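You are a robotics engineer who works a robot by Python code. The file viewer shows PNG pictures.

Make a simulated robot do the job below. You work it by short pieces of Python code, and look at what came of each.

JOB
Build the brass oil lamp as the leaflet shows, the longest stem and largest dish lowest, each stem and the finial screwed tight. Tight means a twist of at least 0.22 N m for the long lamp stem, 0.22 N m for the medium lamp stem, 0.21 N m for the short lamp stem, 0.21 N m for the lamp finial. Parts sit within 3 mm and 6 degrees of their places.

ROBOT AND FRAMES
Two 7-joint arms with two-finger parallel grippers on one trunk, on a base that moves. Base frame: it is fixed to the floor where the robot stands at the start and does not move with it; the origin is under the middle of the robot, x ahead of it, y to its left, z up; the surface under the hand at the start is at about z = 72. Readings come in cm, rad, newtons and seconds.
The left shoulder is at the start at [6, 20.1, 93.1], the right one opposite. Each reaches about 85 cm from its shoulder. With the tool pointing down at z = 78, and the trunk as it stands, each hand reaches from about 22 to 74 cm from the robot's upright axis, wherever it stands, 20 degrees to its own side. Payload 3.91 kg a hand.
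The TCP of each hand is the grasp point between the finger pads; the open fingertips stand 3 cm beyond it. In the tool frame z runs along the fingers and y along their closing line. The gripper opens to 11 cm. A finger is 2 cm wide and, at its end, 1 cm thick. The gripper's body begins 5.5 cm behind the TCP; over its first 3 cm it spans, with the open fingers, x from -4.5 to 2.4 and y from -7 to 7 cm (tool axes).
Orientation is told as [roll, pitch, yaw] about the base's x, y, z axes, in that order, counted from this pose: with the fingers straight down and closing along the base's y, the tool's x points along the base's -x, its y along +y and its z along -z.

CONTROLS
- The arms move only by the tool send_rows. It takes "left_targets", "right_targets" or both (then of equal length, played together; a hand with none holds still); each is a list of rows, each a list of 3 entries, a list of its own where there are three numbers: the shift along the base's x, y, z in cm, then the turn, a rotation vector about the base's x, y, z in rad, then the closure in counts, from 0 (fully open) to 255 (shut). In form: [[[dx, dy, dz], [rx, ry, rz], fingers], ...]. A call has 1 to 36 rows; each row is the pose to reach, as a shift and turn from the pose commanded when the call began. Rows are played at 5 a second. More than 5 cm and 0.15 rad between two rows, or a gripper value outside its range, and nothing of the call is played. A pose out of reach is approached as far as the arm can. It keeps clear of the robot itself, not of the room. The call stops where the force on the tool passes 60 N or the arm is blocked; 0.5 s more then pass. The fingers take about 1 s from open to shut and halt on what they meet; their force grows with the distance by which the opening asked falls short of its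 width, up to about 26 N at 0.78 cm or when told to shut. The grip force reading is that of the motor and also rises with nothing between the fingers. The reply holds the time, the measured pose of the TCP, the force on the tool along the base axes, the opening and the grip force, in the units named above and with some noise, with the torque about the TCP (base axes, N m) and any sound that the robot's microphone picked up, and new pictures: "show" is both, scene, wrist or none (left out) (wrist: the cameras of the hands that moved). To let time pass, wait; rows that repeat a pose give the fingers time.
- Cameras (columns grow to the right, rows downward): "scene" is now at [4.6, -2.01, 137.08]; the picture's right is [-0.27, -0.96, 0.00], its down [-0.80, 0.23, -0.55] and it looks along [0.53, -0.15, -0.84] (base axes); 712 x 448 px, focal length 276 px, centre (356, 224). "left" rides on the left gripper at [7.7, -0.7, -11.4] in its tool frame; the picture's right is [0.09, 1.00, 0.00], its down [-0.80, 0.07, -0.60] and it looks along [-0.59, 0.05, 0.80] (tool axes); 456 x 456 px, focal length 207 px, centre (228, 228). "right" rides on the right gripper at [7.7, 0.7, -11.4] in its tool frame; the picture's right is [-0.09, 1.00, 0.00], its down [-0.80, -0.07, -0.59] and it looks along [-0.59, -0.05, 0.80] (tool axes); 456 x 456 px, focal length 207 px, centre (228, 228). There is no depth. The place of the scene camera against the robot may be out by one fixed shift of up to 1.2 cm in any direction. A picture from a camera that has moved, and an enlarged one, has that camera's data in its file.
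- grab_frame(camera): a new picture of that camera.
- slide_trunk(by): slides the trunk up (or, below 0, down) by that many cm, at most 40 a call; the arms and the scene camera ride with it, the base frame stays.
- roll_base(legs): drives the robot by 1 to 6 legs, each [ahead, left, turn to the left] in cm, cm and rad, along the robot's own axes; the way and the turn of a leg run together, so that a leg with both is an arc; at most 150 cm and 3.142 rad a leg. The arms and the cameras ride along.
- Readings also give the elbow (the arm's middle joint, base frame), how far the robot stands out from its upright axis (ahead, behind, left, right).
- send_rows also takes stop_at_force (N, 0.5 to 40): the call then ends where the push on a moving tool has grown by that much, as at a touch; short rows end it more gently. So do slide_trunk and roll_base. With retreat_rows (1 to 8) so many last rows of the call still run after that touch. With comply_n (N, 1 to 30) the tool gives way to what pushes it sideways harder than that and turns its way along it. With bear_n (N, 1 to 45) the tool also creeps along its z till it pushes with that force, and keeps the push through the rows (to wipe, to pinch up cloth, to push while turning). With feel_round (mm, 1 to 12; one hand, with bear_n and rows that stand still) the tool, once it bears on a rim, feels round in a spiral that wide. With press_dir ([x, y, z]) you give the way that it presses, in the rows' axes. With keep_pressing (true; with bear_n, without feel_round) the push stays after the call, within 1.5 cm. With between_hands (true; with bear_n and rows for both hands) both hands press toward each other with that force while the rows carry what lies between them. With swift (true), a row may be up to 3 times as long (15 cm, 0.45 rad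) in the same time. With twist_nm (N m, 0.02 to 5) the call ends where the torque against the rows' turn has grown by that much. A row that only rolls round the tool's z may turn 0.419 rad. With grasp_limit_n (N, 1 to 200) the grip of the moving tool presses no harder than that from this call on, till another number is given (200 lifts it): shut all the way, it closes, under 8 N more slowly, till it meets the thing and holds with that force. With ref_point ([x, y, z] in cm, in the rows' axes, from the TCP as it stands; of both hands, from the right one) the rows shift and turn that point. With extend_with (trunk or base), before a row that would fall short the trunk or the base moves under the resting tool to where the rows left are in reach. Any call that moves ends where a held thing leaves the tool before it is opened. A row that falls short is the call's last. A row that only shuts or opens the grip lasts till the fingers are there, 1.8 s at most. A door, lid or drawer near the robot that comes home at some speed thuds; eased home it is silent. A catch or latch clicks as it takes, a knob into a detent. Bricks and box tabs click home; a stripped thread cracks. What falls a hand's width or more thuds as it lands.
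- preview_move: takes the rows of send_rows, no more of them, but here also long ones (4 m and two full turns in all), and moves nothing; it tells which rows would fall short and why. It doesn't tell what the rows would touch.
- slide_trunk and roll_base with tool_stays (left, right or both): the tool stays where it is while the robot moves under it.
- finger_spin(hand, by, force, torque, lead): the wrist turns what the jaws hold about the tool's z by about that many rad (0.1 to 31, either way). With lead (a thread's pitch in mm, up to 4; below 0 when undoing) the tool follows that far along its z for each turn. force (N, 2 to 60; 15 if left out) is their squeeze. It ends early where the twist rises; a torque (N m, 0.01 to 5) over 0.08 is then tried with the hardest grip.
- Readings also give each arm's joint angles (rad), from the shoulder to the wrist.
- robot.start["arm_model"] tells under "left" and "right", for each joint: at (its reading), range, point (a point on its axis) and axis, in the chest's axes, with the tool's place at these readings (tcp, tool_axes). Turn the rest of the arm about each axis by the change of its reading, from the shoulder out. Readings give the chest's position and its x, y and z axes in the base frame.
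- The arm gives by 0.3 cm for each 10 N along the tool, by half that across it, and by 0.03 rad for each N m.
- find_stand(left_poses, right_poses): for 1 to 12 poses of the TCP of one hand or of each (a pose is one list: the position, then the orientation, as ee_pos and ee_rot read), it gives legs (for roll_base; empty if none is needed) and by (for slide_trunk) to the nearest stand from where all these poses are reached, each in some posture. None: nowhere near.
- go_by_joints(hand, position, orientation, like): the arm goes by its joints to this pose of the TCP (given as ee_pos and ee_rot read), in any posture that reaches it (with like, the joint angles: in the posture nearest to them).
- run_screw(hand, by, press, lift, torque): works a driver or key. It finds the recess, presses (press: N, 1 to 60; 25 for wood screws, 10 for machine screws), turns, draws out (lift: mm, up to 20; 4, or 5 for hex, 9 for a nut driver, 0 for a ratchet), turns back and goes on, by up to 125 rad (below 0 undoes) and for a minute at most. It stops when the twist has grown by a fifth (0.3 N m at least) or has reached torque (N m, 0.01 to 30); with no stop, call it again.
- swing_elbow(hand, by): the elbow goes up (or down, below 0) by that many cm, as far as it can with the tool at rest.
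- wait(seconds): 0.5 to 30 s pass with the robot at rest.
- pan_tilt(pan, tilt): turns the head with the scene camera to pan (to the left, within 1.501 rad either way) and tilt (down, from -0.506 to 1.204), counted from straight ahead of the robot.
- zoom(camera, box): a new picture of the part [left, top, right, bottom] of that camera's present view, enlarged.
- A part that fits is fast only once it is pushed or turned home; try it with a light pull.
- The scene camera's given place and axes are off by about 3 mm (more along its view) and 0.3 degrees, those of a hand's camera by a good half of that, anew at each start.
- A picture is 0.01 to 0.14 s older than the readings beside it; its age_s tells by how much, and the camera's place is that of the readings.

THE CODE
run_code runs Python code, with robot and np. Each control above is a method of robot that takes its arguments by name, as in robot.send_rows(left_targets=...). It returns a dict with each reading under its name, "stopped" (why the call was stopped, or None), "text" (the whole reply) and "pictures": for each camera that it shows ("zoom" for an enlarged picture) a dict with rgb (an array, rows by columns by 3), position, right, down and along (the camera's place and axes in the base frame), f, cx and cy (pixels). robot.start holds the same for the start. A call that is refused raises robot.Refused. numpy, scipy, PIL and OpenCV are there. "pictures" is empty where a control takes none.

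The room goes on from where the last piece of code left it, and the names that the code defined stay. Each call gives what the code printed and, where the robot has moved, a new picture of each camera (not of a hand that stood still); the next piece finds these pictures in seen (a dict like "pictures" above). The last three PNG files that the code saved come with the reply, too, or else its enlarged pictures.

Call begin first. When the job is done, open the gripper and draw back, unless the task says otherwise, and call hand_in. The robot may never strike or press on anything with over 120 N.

Request:
begin()

```text
The code runs in /workdir/runs/start0.
time: 0.0
left_ee_pos: [42.4, 36.46, 107.38]
left_ee_rot: [0.001, 0.0, 0.0]
left_force: [-0.7, 0.3, 0.3]
left_torque: [0.0, 0.01, 0.0]
left_finger_gap: 11.01
left_gripper_force: 0.1
left_joint angles: [0.061, 0.166, -0.037, 1.241, -0.346, 1.691, -0.145]
left_elbow: [11.67, 32.09, 124.61]
right_ee_pos: [37.19, -6.01, 103.42]
right_ee_rot: [0.0, 0.003, 0.001]
right_force: [-0.6, 0.1, 0.6]
right_torque: [-0.01, -0.01, 0.0]
right_finger_gap: 11.01
right_gripper_force: 0.0
right_joint angles: [-0.712, 0.272, -0.075, 1.571, -0.26, 1.515, 0.681]
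right_elbow: [12.85, -25.33, 125.8]
trunk travel left (down, up): [-37.5, 21.5]
robot x, y, heading: [0.15, 0.36, 0.002]
stands out: [46.9, 28.7, 43.4, 32.9]
chest position: [0.09, 0.1, 93.15]
chest axes: [[1.0, 0.0, -0.0014], [0.0, 1.0, -0.0006], [0.0014, 0.0006, 1.0]]
head pan, tilt: [-0.276, 0.99]
at 0 s; pictures: scene, right, left
```

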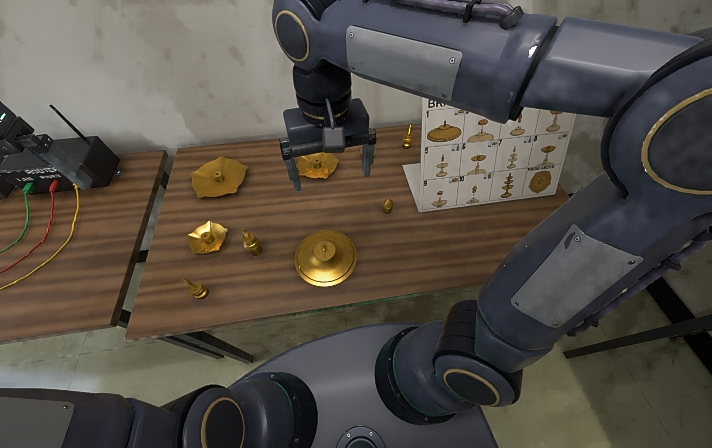

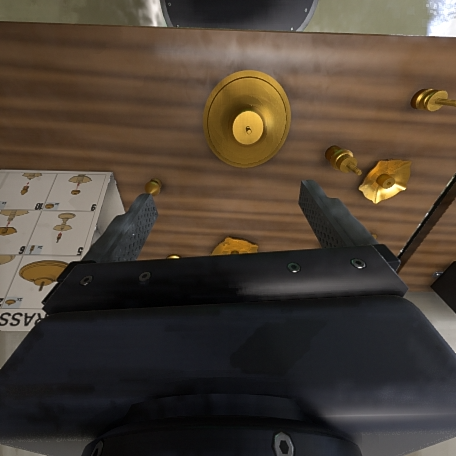

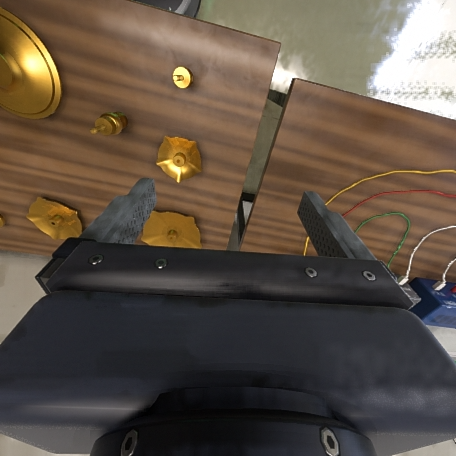

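```python
from PIL import Image
import json
def save(p,name):
    Image.fromarray(np.asarray(p['rgb']).astype(np.uint8)).save(name)
print(robot.start.keys())
r=robot.zoom(camera='scene',box=[400,80,590,220]); save(r['pictures']['zoom'],'z1.png')
print(r['text'])
print({k:v for k,v in r['pictures']['zoom'].items() if k!='rgb'})
r=robot.zoom(camera='scene',box=[170,140,290,310]); save(r['pictures']['zoom'],'z2.png')
r=robot.zoom(camera='scene',box=[270,110,430,300]); save(r['pictures']['zoom'],'z3.png')
print(robot.start['arm_model'])
```

```text
dict_keys(['stopped', 'text', 'time', 'left_ee_pos', 'left_ee_rot', 'left_force', 'left_torque', 'left_finger_gap', 'left_gripper_force', 'left_joint angles', 'left_elbow', 'right_ee_pos', 'right_ee_rot', 'right_force', 'right_torque', 'right_finger_gap', 'right_gripper_force', 'right_joint angles', 'right_elbow', 'trunk travel left (down, up)', 'robot x, y, heading', 'stands out', 'chest position', 'chest axes', 'head pan, tilt', 'pictures', 'arm_model'])
3.20 times; it has an f, cx and cy of its own
{'position': array([  4.6 ,  -2.01, 137.08]), 'right': array([-2.717e-01, -9.624e-01,  9.000e-04]), 'down': array([-0.8049,  0.2267, -0.5484]), 'along': array([ 0.5276, -0.1498, -0.8362]), 'f': 881.7, 'cx': -88.8, 'cy': 460.8, 'age_s': 0.094}
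{'left': {'at': [0.06039, 0.16668, -0.03648, 1.24163, -0.34488, 1.69053, -0.14539], 'range': [[-2.25147, 2.25147], [-1.46608, 2.05949], [-2.56563, 2.56563], [0.03491, 2.6529], [-2.86234, 2.86234], [-2.00713, 2.00713], [-3.00197, 3.00197]], 'point': [[5.89, 14.58, -15.08], [5.87, 20.09, 0.04], [7.53, 23.6, 9.41], [11.42, 31.82, 31.25], [21.23, 33.25, 32.46], [42.07, 36.3, 35.04], [42.08, 36.31, 28.04]], 'axis': [[-0.0013, 0.3424, 0.9396], [-0.0599, 0.9379, -0.3418], [-0.1643, -0.347, -0.9234], [-0.0958, 0.9373, -0.3352], [-0.9822, -0.1438, -0.1213], [-0.1449, 0.9894, 0.0004], [-0.0019, -0.0006, 1.0]], 'slides': [False, False, False, False, False, False, False], 'tcp': [42.1, 36.31, 14.54], 'tool_axes': [[-1.0, 0.0, -0.0019], [0.0, 1.0, 0.0006], [0.0019, 0.0006, -1.0]]}, 'right': {'at': [-0.71279, 0.27175, -0.0747, 1.57062, -0.25936, 1.51529, 0.6812], 'range': [[-2.25147, 2.25147], [-1.46608, 2.05949], [-2.56563, 2.56563], [0.03491, 2.6529], [-2.86234, 2.86234], [-2.00713, 2.00713], [-3.00197, 3.00197]], 'point': [[5.89, -14.67, -15.1], [5.87, -20.2, 0.02], [7.91, -21.88, 9.81], [12.69, -25.81, 32.65], [20.43, -19.53, 32.11], [36.89, -6.19, 30.97], [36.9, -6.18, 23.97]], 'axis': [[0.0013, 0.3435, -0.9392], [-0.6543, 0.7106, 0.2589], [0.2017, -0.166, 0.9653], [-0.5981, 0.7596, 0.2556], [0.7757, 0.6288, -0.0538], [-0.6298, 0.7768, -0.0005], [0.0017, 0.0008, -1.0]], 'slides': [False, False, False, False, False, False, False], 'tcp': [36.92, -6.17, 10.47], 'tool_axes': [[-1.0, -0.0001, -0.0017], [-0.0001, 1.0, 0.0007], [0.0017, 0.0008, -1.0]]}}
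at 0 s; pictures: z1.png, z2.png, z3.png
```

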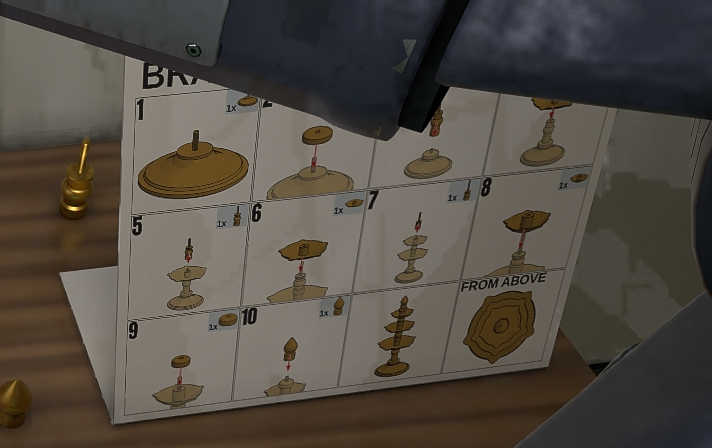

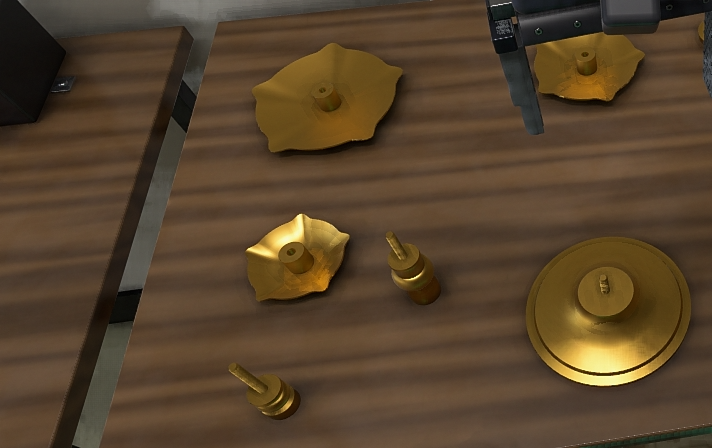

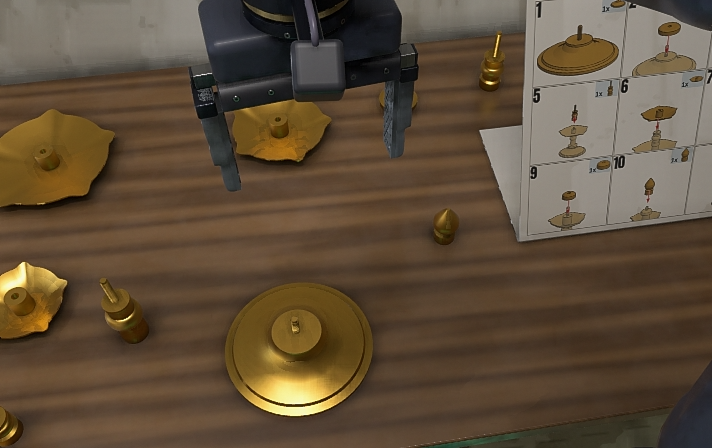

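```python
from scipy.spatial.transform import Rotation as Rot
import cv2
R0=np.array([[-1,0,0],[0,1,0],[0,0,-1.]])
last=robot.start
grip={'left':0,'right':0}
def rotm(rpy): return Rot.from_euler('xyz',rpy).as_matrix()
def brief(r,hands=('left','right')):
    s='t=%.1f stopped=%s'%(r['time'],r['stopped'])
    for h in hands:
        s+='\n %s pos %s rot %s F %s T %s gap %s gf %s'%(h,r[h+'_ee_pos'],r[h+'_ee_rot'],r[h+'_force'],r[h+'_torque'],r[h+'_finger_gap'],r[h+'_gripper_force'])
    print(s)
def rows_to(dp,dr,g,step=3.0,rstep=0.12,nmin=1):
    dp=np.array(dp,float);dr=np.array(dr,float)
    n=int(max(nmin,np.ceil(np.linalg.norm(dp)/step),np.ceil(np.linalg.norm(dr)/rstep)))
    return [[(dp*(i+1)/n).tolist(),(dr*(i+1)/n).tolist(),int(g)] for i in range(n)]
def rel(h,dp,dr=(0,0,0),g=None,step=3.0,rstep=0.12,nmin=1,hold=0,quiet=False,**kw):
    global last
    if g is not None: grip[h]=g
    rows=rows_to(dp,dr,grip[h],step,rstep,nmin)
    rows+= [rows[-1]]*hold
    r=robot.send_rows(**{h+'_targets':rows},**kw)
    last=r
    if not quiet: brief(r,(h,))
    return r
def goto(h,p=None,rpy=None,**kw):
    cp=np.array(last[h+'_ee_pos']); cr=rotm(last[h+'_ee_rot'])
    dp=np.zeros(3) if p is None else np.array(p,float)-cp
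    dr=np.zeros(3) if rpy is None else Rot.from_matrix(rotm(rpy)@cr.T).as_rotvec()
    return rel(h,dp,dr,**kw)
def ray(p,u,v):
    d=np.array(p['right'])*(u-p['cx'])/p['f']+np.array(p['down'])*(v-p['cy'])/p['f']+np.array(p['along'])
    return np.array(p['position'],float),d/np.linalg.norm(d)
def onz(p,u,v,z):
    o,d=ray(p,u,v); return o+d*(z-o[2])/d[2]
def proj(p,X):
    X=np.array(X,float)-np.array(p['position'])
    a=X@np.array(p['along'])
    return np.stack([p['cx']+p['f']*(X@np.array(p['right']))/a,p['cy']+p['f']*(X@np.array(p['down']))/a],-1)
def tri(rays):
    A=np.zeros((3,3));b=np.zeros(3)
    for o,d in rays:
        M=np.eye(3)-np.outer(d,d);A+=M;b+=M@o
    X=np.linalg.solve(A,b)
    return X,[float(np.linalg.norm((np.eye(3)-np.outer(d,d))@(X-o))) for o,d in rays]
def zm(cam,box,name=None):
    p=robot.zoom(camera=cam,box=[int(b) for b in box])['pictures']['zoom']
    if name: save(p,name)
    return p
print(robot.preview_move(right_targets=[[[-17,-40,6],[0,0,-0.6],0]])['text'])
```

```text
every row is in reach
at 0 s; pictures: scene
```

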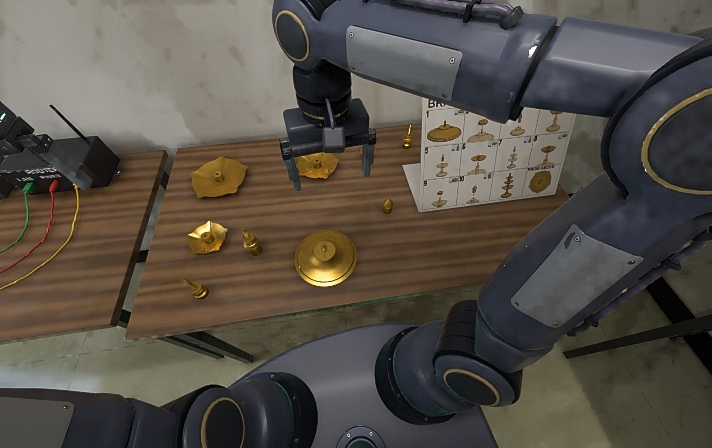

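```python
r=rel('right',[-10,-8,3])
r=rel('right',[-9,-32,0],[0,0,-0.6])
print(r['right_elbow'])
```

```text
t=2.1 stopped=None
 right pos [27.03, -14.19, 106.42] rot [0.0, 0.003, 0.001] F [-0.7, 0.4, 0.4] T [0.02, 0.02, -0.03] gap 11.01 gf 0.0
t=5.6 stopped=None
 right pos [18.27, -46.09, 106.55] rot [-0.002, 0.003, -0.601] F [-0.2, 0.2, 0.7] T [0.01, -0.04, -0.03] gap 11.01 gf 0.0
[-9.93, -35.5, 118.41]
at 6 s; pictures: scene, right
```

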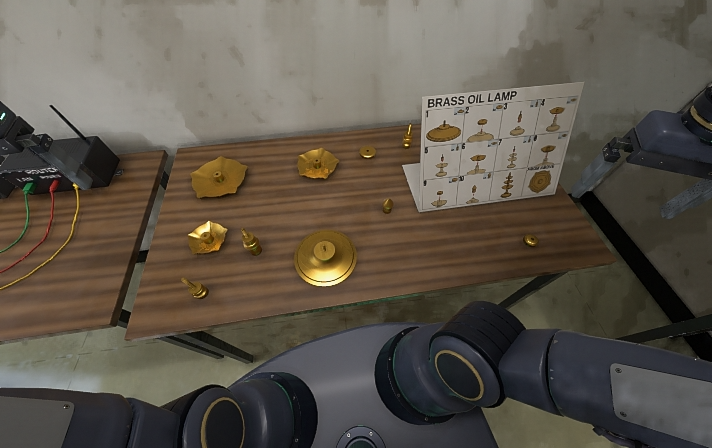

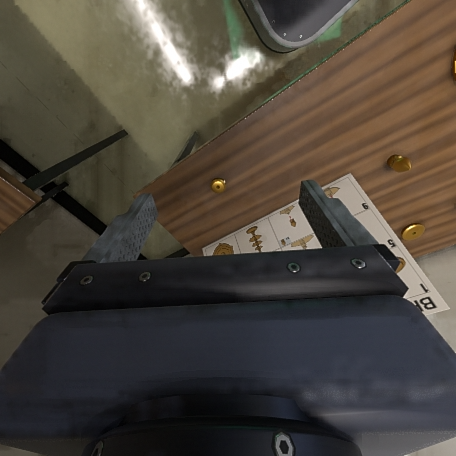

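```python
S0=seen['scene']
zm('scene',[412,80,590,215],'z1.png')
zm('scene',[418,100,510,165],'z2.png')
zm('scene',[490,90,590,160],'z3.png')
```

```text
at 6 s; pictures: z1.png, z2.png, z3.png
```

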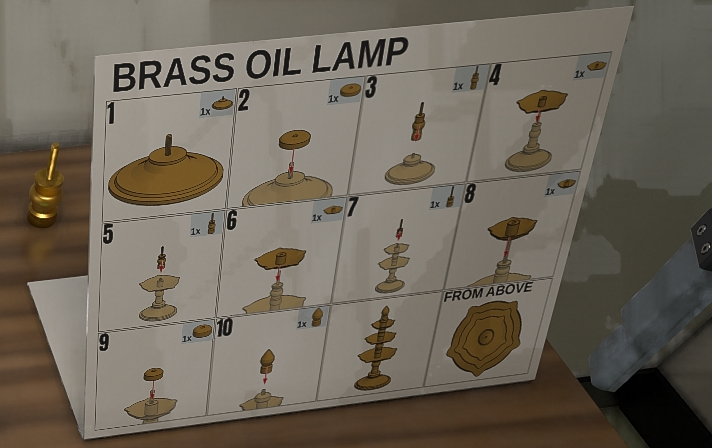

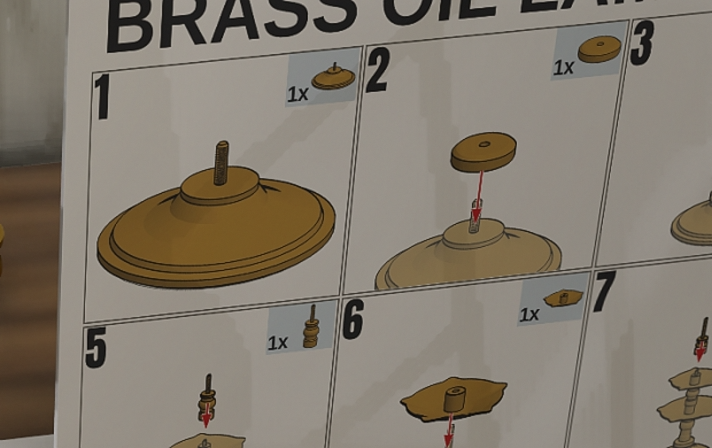

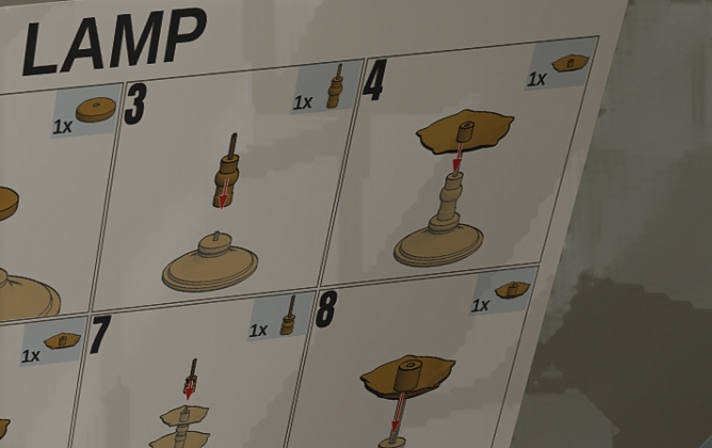

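```python
zm('scene',[412,145,505,215],'z1.png')
zm('scene',[485,130,575,205],'z2.png')
zm('scene',[290,115,420,220],'z3.png')
```

```text
at 6 s; pictures: z1.png, z2.png, z3.png
```

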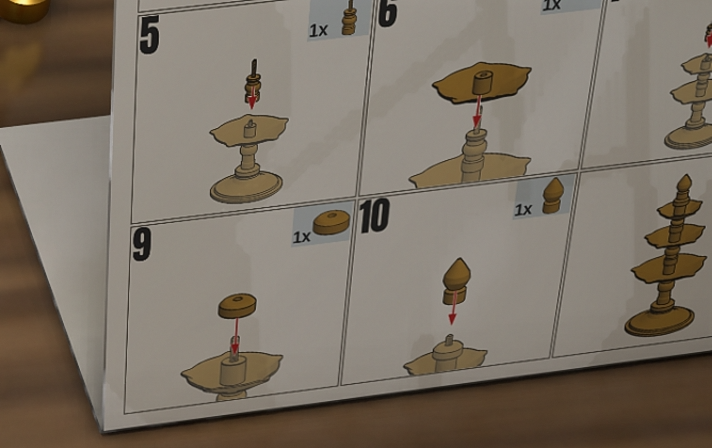

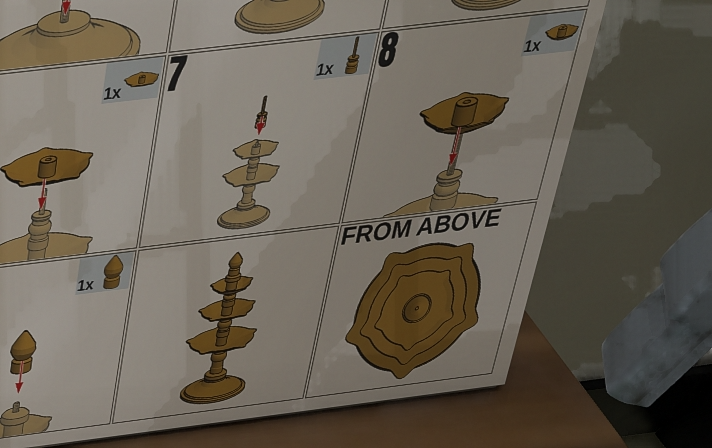

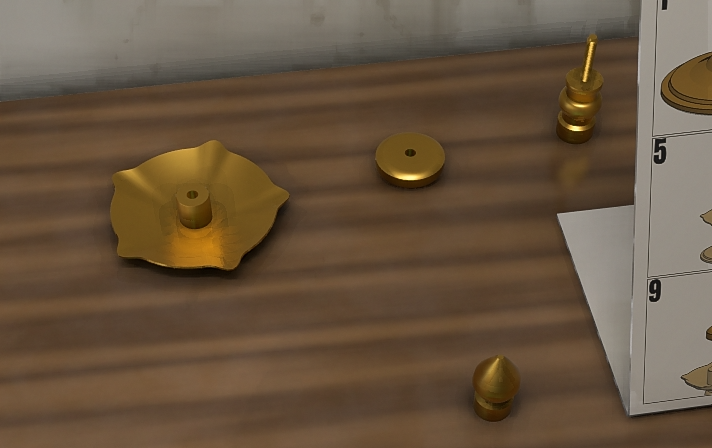

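```python
p=zm('scene',[500,155,570,205])
print(p['f'],p['cx'],p['cy'],p['rgb'].shape)
save(p,'z1.png')
# corners in zoom picture from before (box 485,130,575,205)
q=zm('scene',[485,130,575,205])
src=np.float32([[338,227],[537,202],[492,374],[304,398]])
dst=np.float32([[0,0],[700,0],[700,700],[0,700]])
H=cv2.getPerspectiveTransform(src,dst+np.float32([350,20]))
im=cv2.warpPerspective(q['rgb'].astype(np.uint8),H,(1100,750),flags=cv2.INTER_CUBIC)
Image.fromarray(np.clip(im*1.7,0,255).astype(np.uint8)).save('z2.png')
zm('scene',[505,225,555,260],'z3.png')
```

```text
2468.8 -1247.8 618.2 (448, 712, 3)
at 6 s; pictures: z1.png, z2.png, z3.png
```

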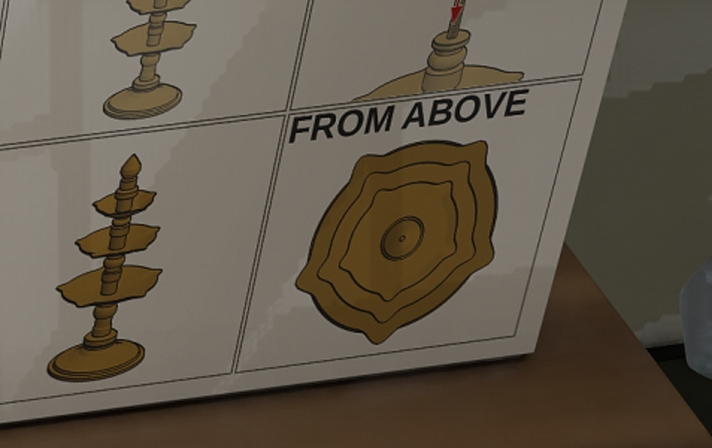

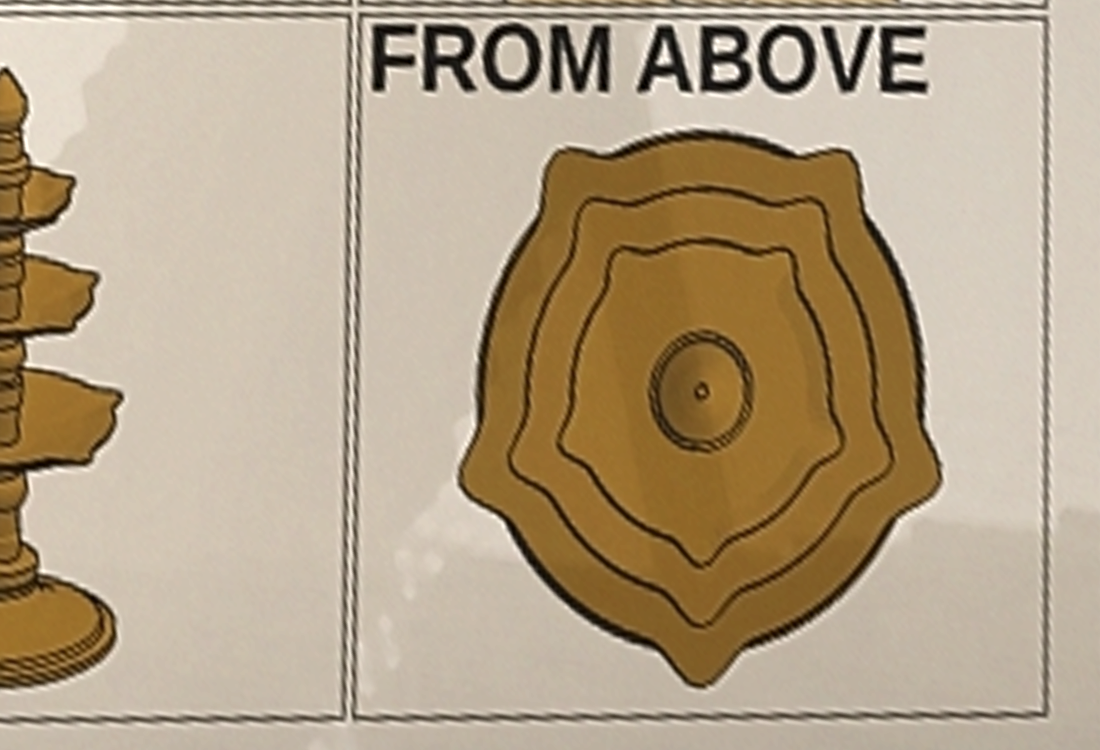

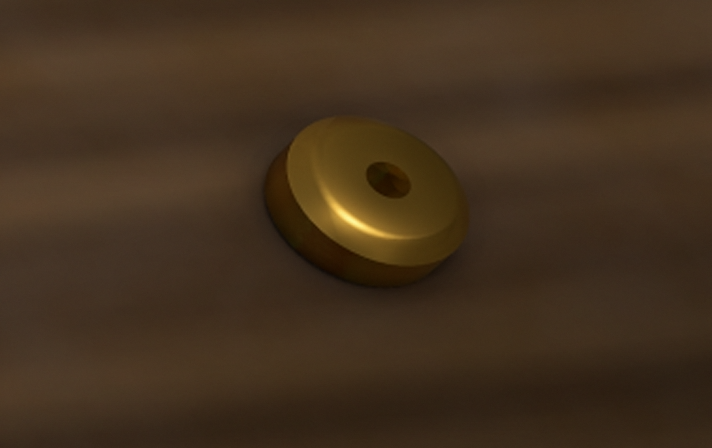

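```python
for n,(u,v) in dict(base=(325,258),dL=(218,180),dM=(318,166),dS=(207,240),stA=(254,250),stB=(201,293),stC=(407,144),fin=(387,210),sp1=(367,154),sp2=(530,242),tabFL=(126,338),tabFR=(617,262),tabBL=(176,149),tabBmid=(420,123),leafL=(417,213),leafR=(555,196),leafback=(402,165)).items():
    print(n,onz(S0,u,v,72).round(1))
zm('scene',[230,220,275,262],'z1.png')
zm('scene',[175,268,220,305],'z2.png')
zm('scene',[385,117,430,155],'z3.png')
```

```text
base [37.6 -3.  72. ]
dL [73.4 23.7 72. ]
dM [70.9 -7.9 72. ]
dS [51.6 26.7 72. ]
stA [45.  14.6 72. ]
stB [36.6 27.9 72. ]
stC [ 72.9 -39.9  72. ]
fin [ 47.9 -23.8  72. ]
sp1 [ 71.9 -25.   72. ]
sp2 [ 27.2 -57.5  72. ]
tabFL [30.3 43.7 72. ]
tabFR [ 15.9 -75.6  72. ]
tabBL [92.1 37.5 72. ]
tabBmid [ 82.4 -48.9  72. ]
leafL [ 44.5 -31.8  72. ]
leafR [ 39.  -74.5  72. ]
leafback [ 63.8 -34.6  72. ]
at 6 s; pictures: z1.png, z2.png, z3.png
```

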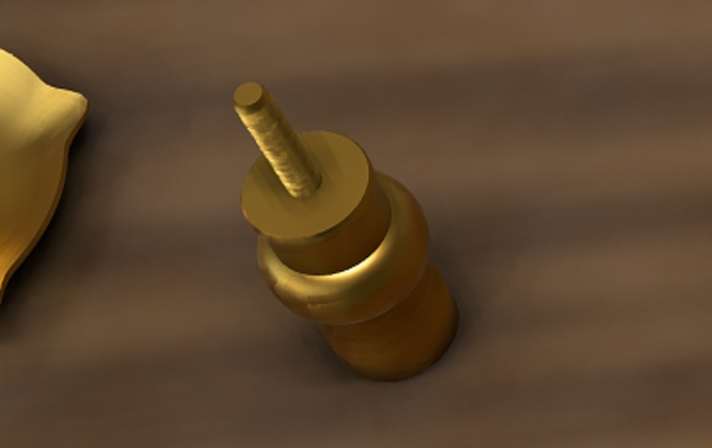

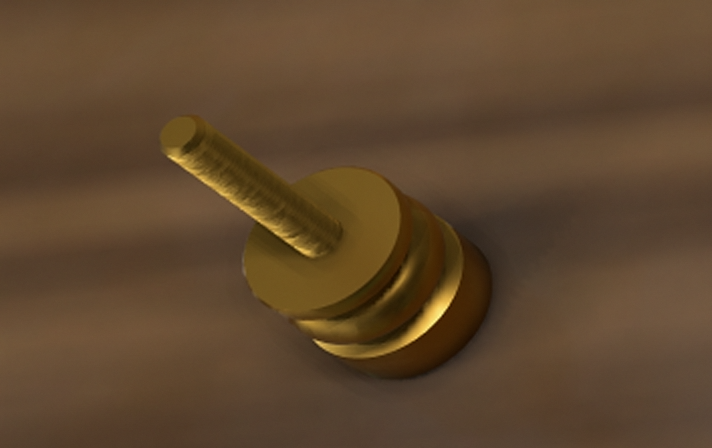

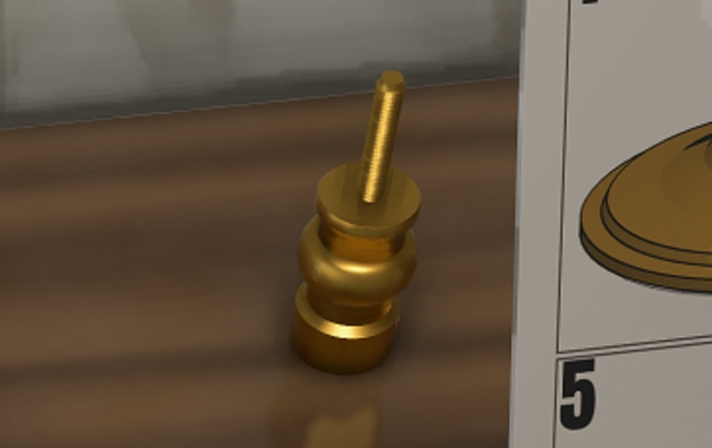

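```python
print(robot.find_stand(right_poses=[[72.9,-39.9,77,0,0,0],[70.9,-7.9,76,0,0,0],[37.6,-3,102,0,0,0],[27,-57,75,0,0,0],[37.6,-3,78,0,0,0]],left_poses=[[73.4,23.7,76,0,0,0]]))
print(robot.preview_move(right_targets=[[[0,0,0],[0,0,2.17],0]])['text'])
```

```text
{'stopped': None, 'text': 'legs: [[22.5, 0.0, 0.0]]\nby: -10.0', 'legs': [[22.5, 0.0, 0.0]], 'by': -10.0, 'pictures': {}}
every row is in reach
at 6 s; pictures: scene
```

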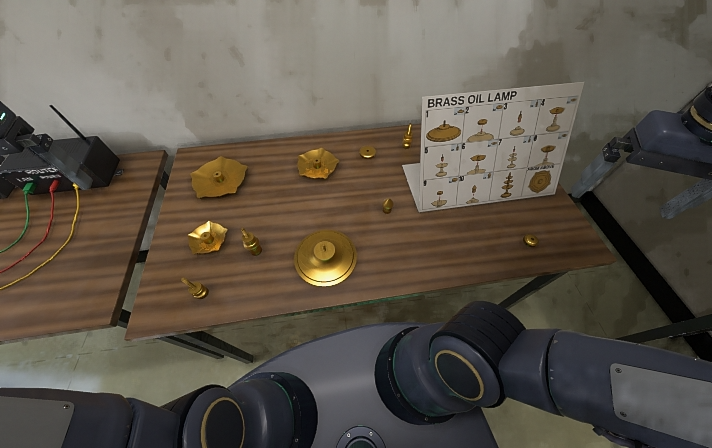

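```python
r=rel('right',[0,0,0],[0,0,2.17])
r=rel('right',[0,0,0],[0.35,0,0])
R1=robot.grab_frame(camera='right')['pictures']['right']
def up(p,name,s=2):
    im=np.asarray(p['rgb']).astype(np.uint8)
    Image.fromarray(cv2.resize(im,None,fx=s,fy=s,interpolation=cv2.INTER_CUBIC)).save(name)
up(R1,'z1.png')
```

```text
t=9.8 stopped=None
 right pos [18.22, -46.12, 106.56] rot [0.005, -0.001, 1.571] F [0.9, -0.3, -0.4] T [-0.04, -0.02, 0.0] gap 11.01 gf 0.1
t=10.8 stopped=None
 right pos [18.2, -46.17, 106.45] rot [-0.004, -0.351, 1.572] F [-0.1, -0.6, 1.0] T [0.0, -0.02, 0.02] gap 11.01 gf 0.0
at 11 s; pictures: scene, right, z1.png
```

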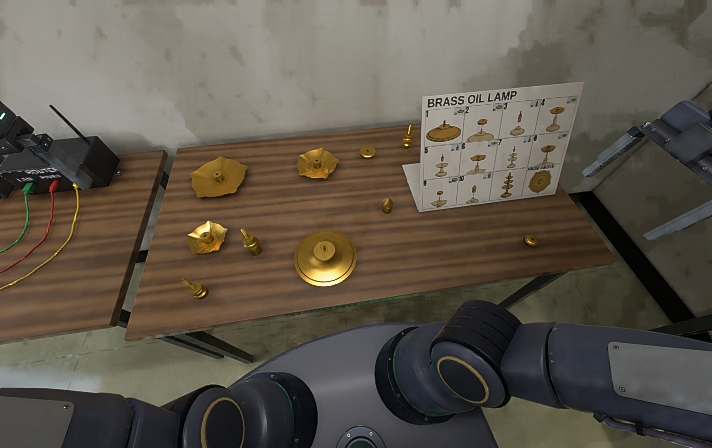

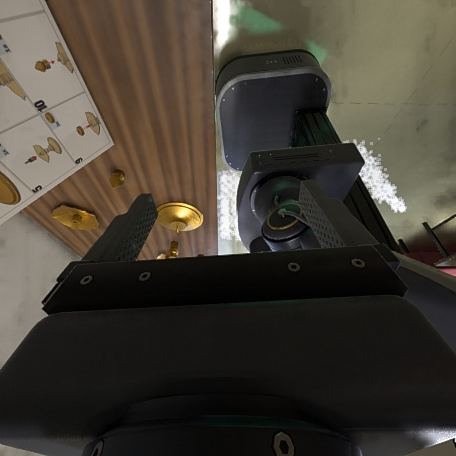

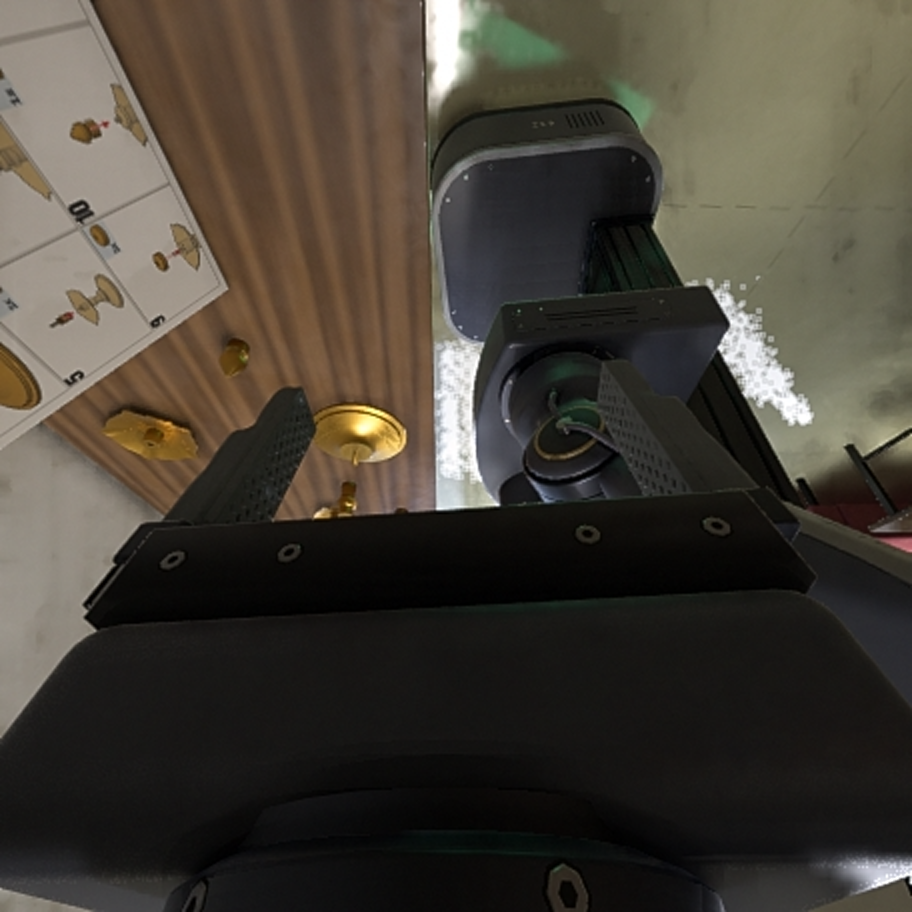

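```python
r=goto('right',[22,-35,106],[0,0,0])
r=goto('right',[37.6,-3,95],[0,0,0])
def prev(h,p,rpy):
    cp=np.array(last[h+'_ee_pos']); cr=rotm(last[h+'_ee_rot'])
    dr=Rot.from_matrix(rotm(rpy)@cr.T).as_rotvec()
    t=robot.preview_move(**{h+'_targets':[[(np.array(p)-cp).tolist(),dr.tolist(),grip[h]]]})['text']
    print(h,p,rpy,'->',t)
for tilt in (0,-0.2,-0.35,-0.5):
    prev('right',[72.9,-39.9,78],[0,tilt,-0.3])
    prev('right',[71.9,-25,75.5],[0,tilt,0])
    prev('right',[70.9,-7.9,76],[0,tilt,0])
    prev('left',[73.4,23.7,76],[0,tilt,0])
```

```text
t=14.1 stopped=None
 right pos [21.97, -35.04, 106.05] rot [0.004, 0.002, -0.002] F [-1.2, 0.1, -0.7] T [-0.02, -0.03, 0.01] gap 11.01 gf 0.2
t=17.3 stopped=None
 right pos [37.66, -2.69, 95.11] rot [0.001, 0.003, 0.0] F [0.1, 0.4, 0.8] T [0.05, 0.01, 0.02] gap 11.01 gf 0.1
right [72.9, -39.9, 78] [0, 0, -0.3] -> right hand would fall short: row 1 (row 1: joint 4 at its end (1 is at the shoulder); short by 6.0 cm and 0.035 rad; no clear posture reaches the last pose from here; it does with the base 10.0 cm ahead and 0.0 to the left; it does with the tool turned by [-0.157, -0.506, 0.0] rad about the base axes; with extend_with the robot looks for a place from which the rows are in reach)
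right [71.9, -25, 75.5] [0, 0, 0] -> right hand would fall short: row 1 (row 1: joint 4 at its end (1 is at the shoulder); short by 1.1 cm and 0.0 rad; no clear posture reaches the last pose from here; it does with the base 10.0 cm ahead and 0.0 to the left; it does with the tool turned by [0.367, -0.367, 0.0] rad about the base axes; with extend_with the robot looks for a place from which the rows are in reach)
right [70.9, -7.9, 76] [0, 0, 0] -> right hand would fall short: row 1 (row 1: joint 4 at its end (1 is at the shoulder); short by 1.0 cm and 0.0 rad; no clear posture reaches the last pose from here; it does with the base 10.0 cm ahead and 0.0 to the left; it does with the tool turned by [0.367, -0.367, 0.0] rad about the base axes; with extend_with the robot looks for a place from which the rows are in reach)
left [73.4, 23.7, 76] [0, 0, 0] -> left hand would fall short: row 1 (row 1: joint 4 at its end (1 is at the shoulder); short by 4.0 cm and 0.0 rad; no clear posture reaches the last pose from here; it does with the base 10.0 cm ahead and 0.0 to the left; it does with the tool turned by [0.367, -0.367, 0.0] rad about the base axes; with extend_with the robot looks for a place from which the rows are in reach)
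right [72.9, -39.9, 78] [0, -0.2, -0.3] -> right hand would fall short: row 1 (row 1: joint 4 at its end (1 is at the shoulder); short by 0.7 cm and 0.0 rad; no clear posture reaches the last pose from here; it does with the base 10.0 cm ahead and 0.0 to the left; it does with the tool turned by [0.244, -0.454, 0.07] rad about the base axes; with extend_with the robot looks for a place from which the rows are in reach)
right [71.9, -25, 75.5] [0, -0.2, 0] -> every row is in reach
right [70.9, -7.9, 76] [0, -0.2, 0] -> every row is in reach
left [73.4, 23.7, 76] [0, -0.2, 0] -> every row is in reach
right [72.9, -39.9, 78] [0, -0.35, -0.3] -> every row is in reach
right [71.9, -25, 75.5] [0, -0.35, 0] -> every row is in reach
right [70.9, -7.9, 76] [0, -0.35, 0] -> every row is in reach
left [73.4, 23.7, 76] [0, -0.35, 0] -> every row is in reach
right [72.9, -39.9, 78] [0, -0.5, -0.3] -> every row is in reach
right [71.9, -25, 75.5] [0, -0.5, 0] -> every row is in reach
right [70.9, -7.9, 76] [0, -0.5, 0] -> every row is in reach
left [73.4, 23.7, 76] [0, -0.5, 0] -> every row is in reach
at 17 s; pictures: scene, right
```

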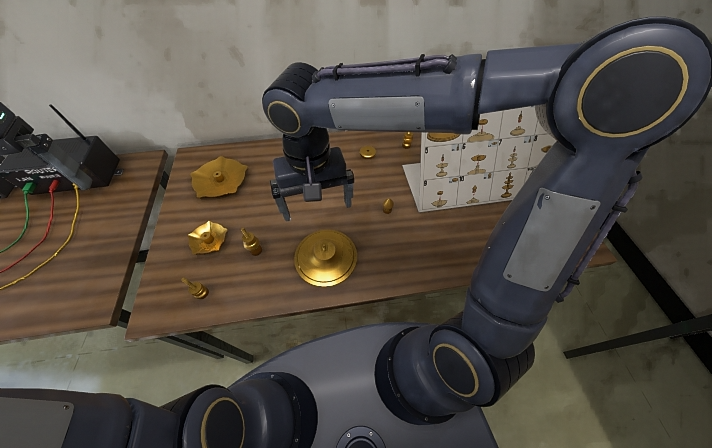

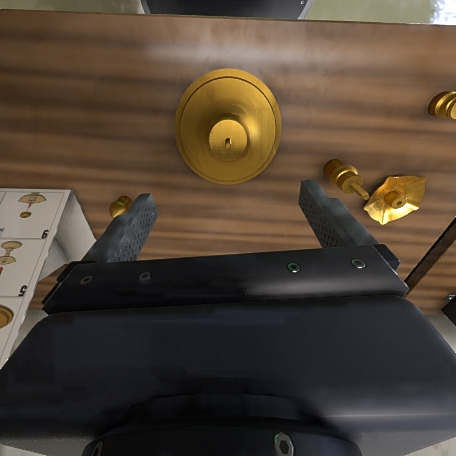

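```python
A=onz(S0,417,213,72);B=onz(S0,555,196,72);n=(B-A)/np.linalg.norm(B-A)
for (u,v),P in (((422,96),A),((584,83),B)):
    o,d=ray(S0,u,v); t=((P-o)@n)/(d@n); print((o+t*d).round(1))
ps=[]
for i in range(8):
    r=robot.grab_frame(camera='right'); p=r['pictures']['right']
    print(p['position'],p['along'],r.get('right_ee_pos'))
print(r.keys())
for i in range(4):
    r=robot.wait(seconds=0.5); print(r['right_ee_pos'],r['right_ee_rot'],r['robot x, y, heading'],r['chest position'],r['right_joint angles'],r['right_force'])
print(r['text'])
```

```text
[ 58.9 -33.6  99.3]
[ 54.6 -76.5  98.2]
[ 29.84  -2.03 106.63] [ 0.5913 -0.0527 -0.8048] None
[ 29.84  -2.03 106.63] [ 0.5913 -0.0527 -0.8048] None
[ 29.84  -2.03 106.63] [ 0.5913 -0.0527 -0.8048] None
[ 29.84  -2.03 106.63] [ 0.5913 -0.0527 -0.8048] None
[ 29.84  -2.03 106.63] [ 0.5913 -0.0527 -0.8048] None
[ 29.84  -2.03 106.63] [ 0.5913 -0.0527 -0.8048] None
[ 29.84  -2.03 106.63] [ 0.5913 -0.0527 -0.8048] None
[ 29.84  -2.03 106.63] [ 0.5913 -0.0527 -0.8048] None
dict_keys(['stopped', 'text', 'taken', 'pictures'])
[37.57, -2.66, 95.15] [0.001, 0.003, 0.0] [0.15, 0.36, 0.002] [0.2, 0.1, 92.99] [-0.227, 0.436, 0.559, 1.723, -0.487, 1.332, 0.956] [0.7, 0.6, 0.3]
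[37.57, -2.67, 95.15] [0.001, 0.003, 0.0] [0.15, 0.36, 0.002] [0.2, 0.1, 92.99] [-0.227, 0.436, 0.559, 1.723, -0.487, 1.332, 0.956] [-0.1, 0.4, -0.2]
[37.57, -2.67, 95.15] [0.001, 0.003, 0.0] [0.15, 0.36, 0.002] [0.2, 0.1, 92.99] [-0.227, 0.436, 0.559, 1.723, -0.487, 1.332, 0.956] [-0.5, -0.5, -0.6]
[37.57, -2.67, 95.15] [0.001, 0.003, 0.0] [0.15, 0.36, 0.002] [0.2, 0.1, 92.99] [-0.227, 0.436, 0.559, 1.723, -0.487, 1.332, 0.956] [0.2, 0.1, -0.1]
time: 19.4
left_ee_pos: [42.39, 36.46, 107.38]
left_ee_rot: [-0.001, 0.0, 0.0]
left_force: [-0.4, 1.5, 0.5]
left_mean force: [-0.59, 0.46, 0.0]
left_torque: [0.0, 0.03, 0.01]
left_finger_gap: 11.01
left_gripper_force: 0.1
left_joint angles: [0.059, 0.166, -0.037, 1.239, -0.344, 1.693, -0.145]
left_elbow: [11.42, 31.97, 124.29]
right_ee_pos: [37.57, -2.67, 95.15]
right_ee_rot: [0.001, 0.003, 0.0]
right_force: [0.2, 0.1, -0.1]
right_mean force: [-0.15, -0.14, 0.3]
right_torque: [-0.01, -0.03, 0.0]
right_finger_gap: 11.01
right_gripper_force: 0.2
right_joint angles: [-0.227, 0.436, 0.559, 1.723, -0.487, 1.332, 0.956]
right_elbow: [20.15, -27.7, 122.92]
trunk travel left (down, up): [-37.5, 21.5]
robot x, y, heading: [0.15, 0.36, 0.002]
stands out: [46.9, 28.7, 43.4, 34.7]
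chest position: [0.2, 0.1, 92.99]
chest axes: [[1.0, 0.0, -0.0016], [0.0, 1.0, -0.0006], [0.0016, 0.0006, 1.0]]
head pan, tilt: [-0.276, 0.99]
at 19 s; pictures: scene
```

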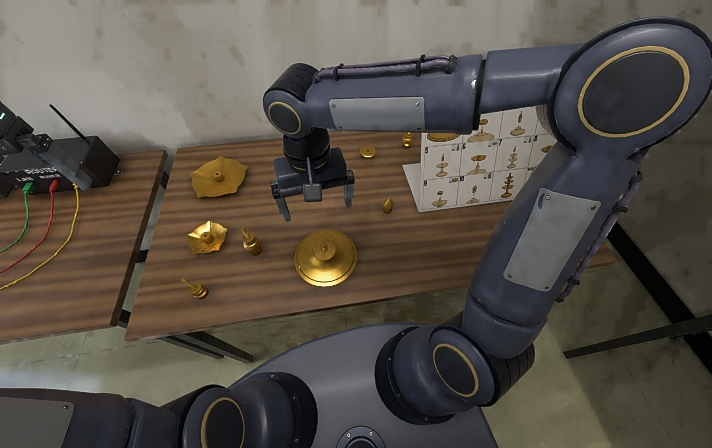

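```python
r=goto('right',[52,-8,82],[0,0,0],g=200)
r=rel('right',[0,0,-5])
r=rel('right',[0,0,-4],step=0.2,stop_at_force=2.5)
print(r['text'])
r=robot.wait(seconds=0.5);last=r;print(r['right_ee_pos'],r['right_mean force'])
```

```text
t=21.8 stopped=None
 right pos [51.79, -8.35, 81.75] rot [-0.003, 0.001, -0.001] F [0.4, -0.9, 0.2] T [0.01, 0.01, 0.0] gap 2.39 gf 0.0
t=22.5 stopped=None
 right pos [52.06, -8.14, 76.75] rot [-0.003, 0.003, -0.001] F [-0.1, 0.0, -0.6] T [0.0, -0.01, 0.02] gap 2.39 gf 0.1
t=25.3 stopped=stopped in row 11 (right hand): the force on the tool changed by as much as was asked; the commanded pose now lies on the row's line, as far along as the tool got
 right pos [51.88, -8.16, 75.07] rot [-0.003, 0.001, -0.001] F [-0.5, -1.0, 0.6] T [0.0, 0.0, -0.02] gap 2.39 gf 0.0
time: 25.3
left_ee_pos: [42.4, 36.45, 107.38]
left_ee_rot: [-0.001, 0.0, 0.0]
left_force: [0.6, 0.8, 0.6]
left_torque: [-0.02, 0.0, 0.03]
left_finger_gap: 11.01
left_gripper_force: 0.0
left_joint angles: [0.061, 0.164, -0.037, 1.243, -0.344, 1.693, -0.145]
left_elbow: [11.6, 31.84, 124.43]
right_ee_pos: [51.88, -8.16, 75.07]
right_ee_rot: [-0.003, 0.001, -0.001]
right_force: [-0.5, -1.0, 0.6]
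right_torque: [0.0, 0.0, -0.02]
right_finger_gap: 2.39
right_gripper_force: 0.0
right_joint angles: [-0.028, 0.92, 0.356, 1.513, -0.763, 1.0, 0.773]
right_elbow: [32.79, -26.52, 112.81]
right joints allow a turn about the tool's z of: [3.491, -4.014]
trunk travel left (down, up): [-37.5, 21.5]
robot x, y, heading: [0.15, 0.36, 0.002]
stands out: [57.4, 28.7, 43.4, 33.8]
chest position: [0.28, -0.05, 93.08]
chest axes: [[1.0, 0.0, -0.002], [0.0, 1.0, -0.0005], [0.002, 0.0005, 1.0]]
head pan, tilt: [-0.276, 0.99]
stopped in row 11 (right hand): the force on the tool changed by as much as was asked; the commanded pose now lies on the row's line, as far along as the tool got
[51.93, -8.12, 75.05] [-0.46, 0.03, 0.19]
at 26 s; pictures: scene, right
```

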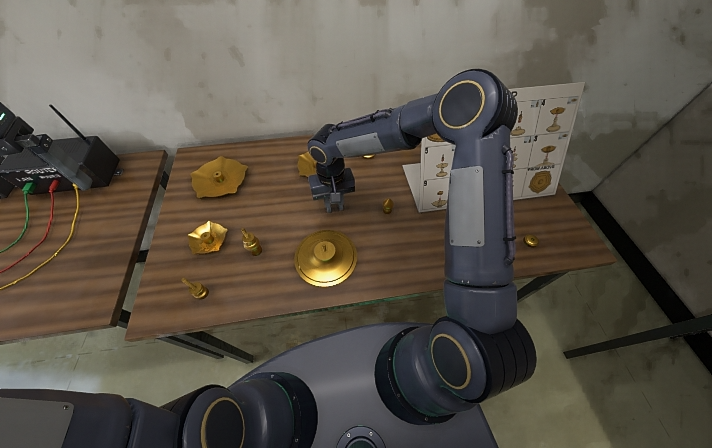

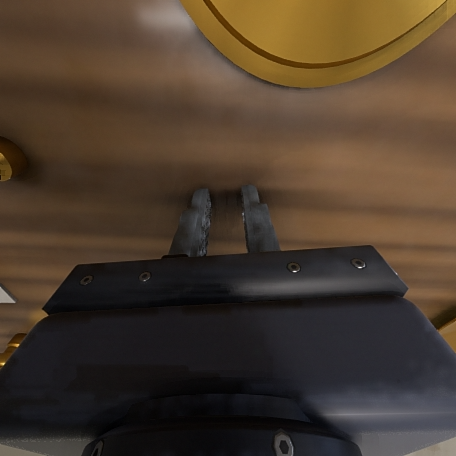

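```python
class Trk:
    def __init__(s,h): s.h=h; s.reset(last)
    def reset(s,r):
        s.p=np.array(r[s.h+'_ee_pos'],float); s.R=rotm(r[s.h+'_ee_rot']); s.n=1
    def upd(s,r):
        s.n=min(s.n+1,12)
        s.p=s.p+(np.array(r[s.h+'_ee_pos'])-s.p)/s.n
        e=Rot.from_matrix(rotm(r[s.h+'_ee_rot'])@s.R.T).as_rotvec()
        s.R=Rot.from_rotvec(e/s.n).as_matrix()@s.R
T={h:Trk(h) for h in ('left','right')}
def mrel(h,dp=(0,0,0),dr=(0,0,0),g=None,step=3.0,rstep=0.12,nmin=1,hold=0,quiet=False,fuse=True,**kw):
    global last
    if g is not None: grip[h]=g
    rows=rows_to(dp,dr,grip[h],step,rstep,nmin)
    rows+= [rows[-1]]*hold
    r=robot.send_rows(**{h+'_targets':rows},**kw)
    last=r; t=T[h]
    t.p=t.p+np.array(dp,float); t.R=Rot.from_rotvec(np.array(dr,float)).as_matrix()@t.R
    err=np.array(r[h+'_ee_pos'])-t.p
    if r['stopped'] or 'bear_n' in kw or 'comply_n' in kw or np.linalg.norm(err)>0.7:
        t.reset(r)
        if not r['stopped'] and np.linalg.norm(err)>0.7: print('!! off by',err.round(2))
    elif fuse and np.linalg.norm(r[h+'_force'])<4: t.upd(r)
    if not quiet:
        brief(r,(h,)); print('   cmd',t.p.round(2),'err',err.round(2))
    for ln in r['text'].split('\n'):
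        if any(w in ln for w in ('sound','short','heard','click','thud','crack')): print('   >>',ln)
    return r
def mv(h,p=None,rpy=None,R=None,**kw):
    t=T[h]
    dp=np.zeros(3) if p is None else np.array([t.p[i] if p[i] is None else p[i] for i in range(3)],float)-t.p
    if rpy is not None: R=rotm(rpy)
    dr=np.zeros(3) if R is None else Rot.from_matrix(R@t.R.T).as_rotvec()
    return mrel(h,dp,dr,**kw)
def gcount(w): return int(round(np.clip(255*(1-w/11.0),0,255)))
def setg(h,g,hold=1,**kw): return mrel(h,g=g,hold=hold,fuse=False,**kw)
def around(cam,X,half,name=None,ref=None):
    p=ref or robot.grab_frame(camera=cam)['pictures'][cam]
    u,v=proj(p,X); W=712 if cam=='scene' else 456; Hh=448 if cam=='scene' else 456
    hx=half*(712/448 if cam=='scene' else 1); hy=half
    u=np.clip(u,hx,W-hx); v=np.clip(v,hy,Hh-hy)
    return zm(cam,[round(u-hx),round(v-hy),round(u+hx),round(v+hy)],name)
mrel('right',[0,0,11],g=0)
mv('right',[37.6,-3,86],[0,0,0])
B1=around('right',[37.6,-3,77],40,'z1.png')
mv('right',[37.6,-3,86],[0,0,1.57])
B2=around('right',[37.6,-3,77],40,'z2.png')
B2w=robot.grab_frame(camera='right')['pictures']['right']
print(B1['rgb'].shape,B1['f'])
```

```text
t=27.1 stopped=None
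 right pos [51.9, -8.09, 86.03] rot [0.0, -0.004, -0.001] F [0.6, 0.3, -1.4] T [0.0, 0.01, 0.0] gap 10.96 gf 0.1
   cmd [51.92 -8.1  86.04] err [-0.03  0.03 -0.02]
t=28.7 stopped=None
 right pos [37.41, -3.04, 86.04] rot [0.0, -0.002, -0.001] F [0.2, -0.3, -0.2] T [0.0, 0.02, 0.0] gap 10.96 gf 0.3
   cmd [37.54 -3.01 86.01] err [-0.19 -0.04  0.04]
t=31.8 stopped=None
 right pos [37.65, -3.05, 86.06] rot [0.006, -0.001, 1.571] F [-0.1, -0.5, -0.1] T [-0.01, 0.0, -0.01] gap 10.96 gf 0.1
   cmd [37.61 -3.01 86.02] err [ 0.05 -0.05  0.06]
(456, 456, 3) 1180.4
at 32 s; pictures: scene, right, z1.png, z2.png
```

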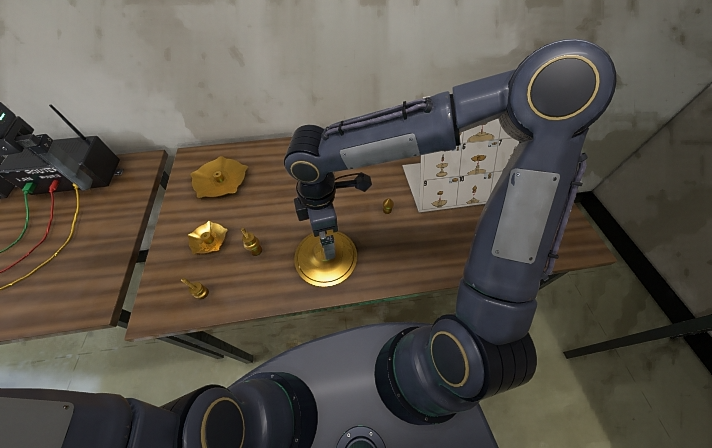

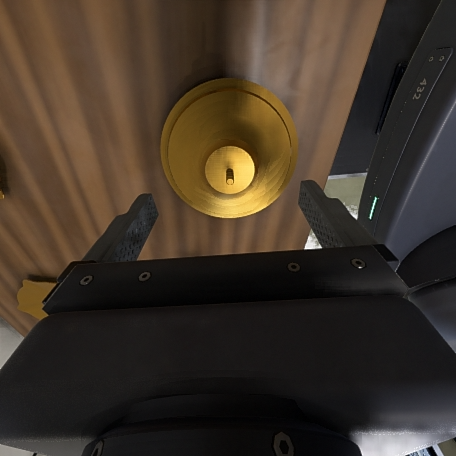

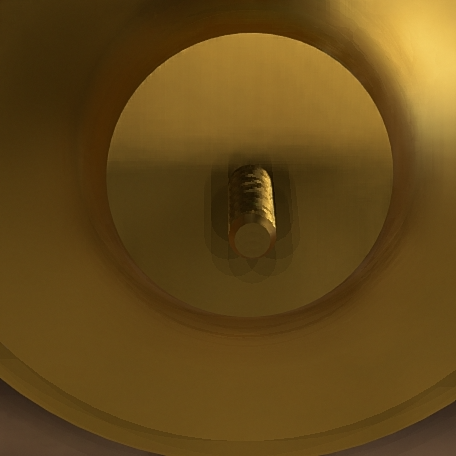

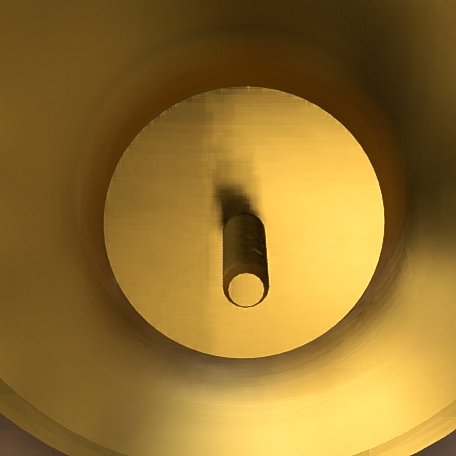

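```python
views=[]
def pose_of(h): return T[h].p.copy(),T[h].R.copy()
print(last['right_joint angles'])
r=mv('right',[37.6,-3,86],[0,0,0]);print(r['right_joint angles'])
r=mv('right',[37.6,-3,86],[0,0,-1.57]);print(r['right_joint angles'])
B3=around('right',[37.6,-3,77],40,'z1.png'); r3=r
r=mv('right',[37.6,-3,86],[0,0,-3.0]);print(r['right_joint angles'])
B4=around('right',[37.6,-3,77],40,'z2.png'); r4=r
for B,r in ((B3,r3),(B4,r4)):
    Rt=rotm(r['right_ee_rot'])@R0
    print(Rt.T@(B['position']-np.array(r['right_ee_pos'])),Rt.T@B['right'],Rt.T@B['down'],Rt.T@B['along'])
```

```text
[0.026, 0.649, 0.808, 1.885, -0.777, 1.192, -0.394]
t=35.0 stopped=None
 right pos [37.63, -3.03, 86.03] rot [0.001, 0.0, -0.002] F [0.4, -0.2, -0.2] T [0.01, -0.02, -0.02] gap 10.96 gf 0.1
   cmd [37.61 -3.01 86.01] err [ 0.03 -0.03  0.03]
[-0.202, 0.55, 0.487, 1.887, -0.604, 1.077, 1.033]
t=38.2 stopped=None
 right pos [37.64, -3.07, 85.98] rot [-0.002, 0.003, -1.57] F [0.5, 0.4, 0.8] T [0.01, 0.03, 0.0] gap 10.96 gf 0.1
   cmd [37.61 -3.01 86.  ] err [ 0.04 -0.07 -0.02]
[-0.461, 0.506, 0.148, 1.887, -0.428, 1.0, 2.443]
t=41.1 stopped=None
 right pos [37.75, -3.1, 85.85] rot [-0.007, -0.004, -3.001] F [0.0, -0.3, -0.2] T [0.04, -0.01, -0.01] gap 10.96 gf 0.1
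   cmd [37.62 -3.01 85.98] err [ 0.15 -0.1  -0.15]
[-1.384, 0.867, -1.169, 1.887, 0.536, 1.04, 3.014]
[  7.6735635    0.6233884  -11.34829988] [-0.08679506  0.99623009 -0.00155284] [-0.80116527 -0.0707281  -0.5942659 ] [-0.59217392 -0.0502613   0.80422923]
[  7.45874021   0.69854459 -11.54509983] [-8.65260827e-02  9.96222342e-01 -4.27354136e-04] [-0.80076956 -0.06979084 -0.59492774] [-0.5926314  -0.05102907  0.80375384]
at 41 s; pictures: scene, right, z1.png, z2.png
```

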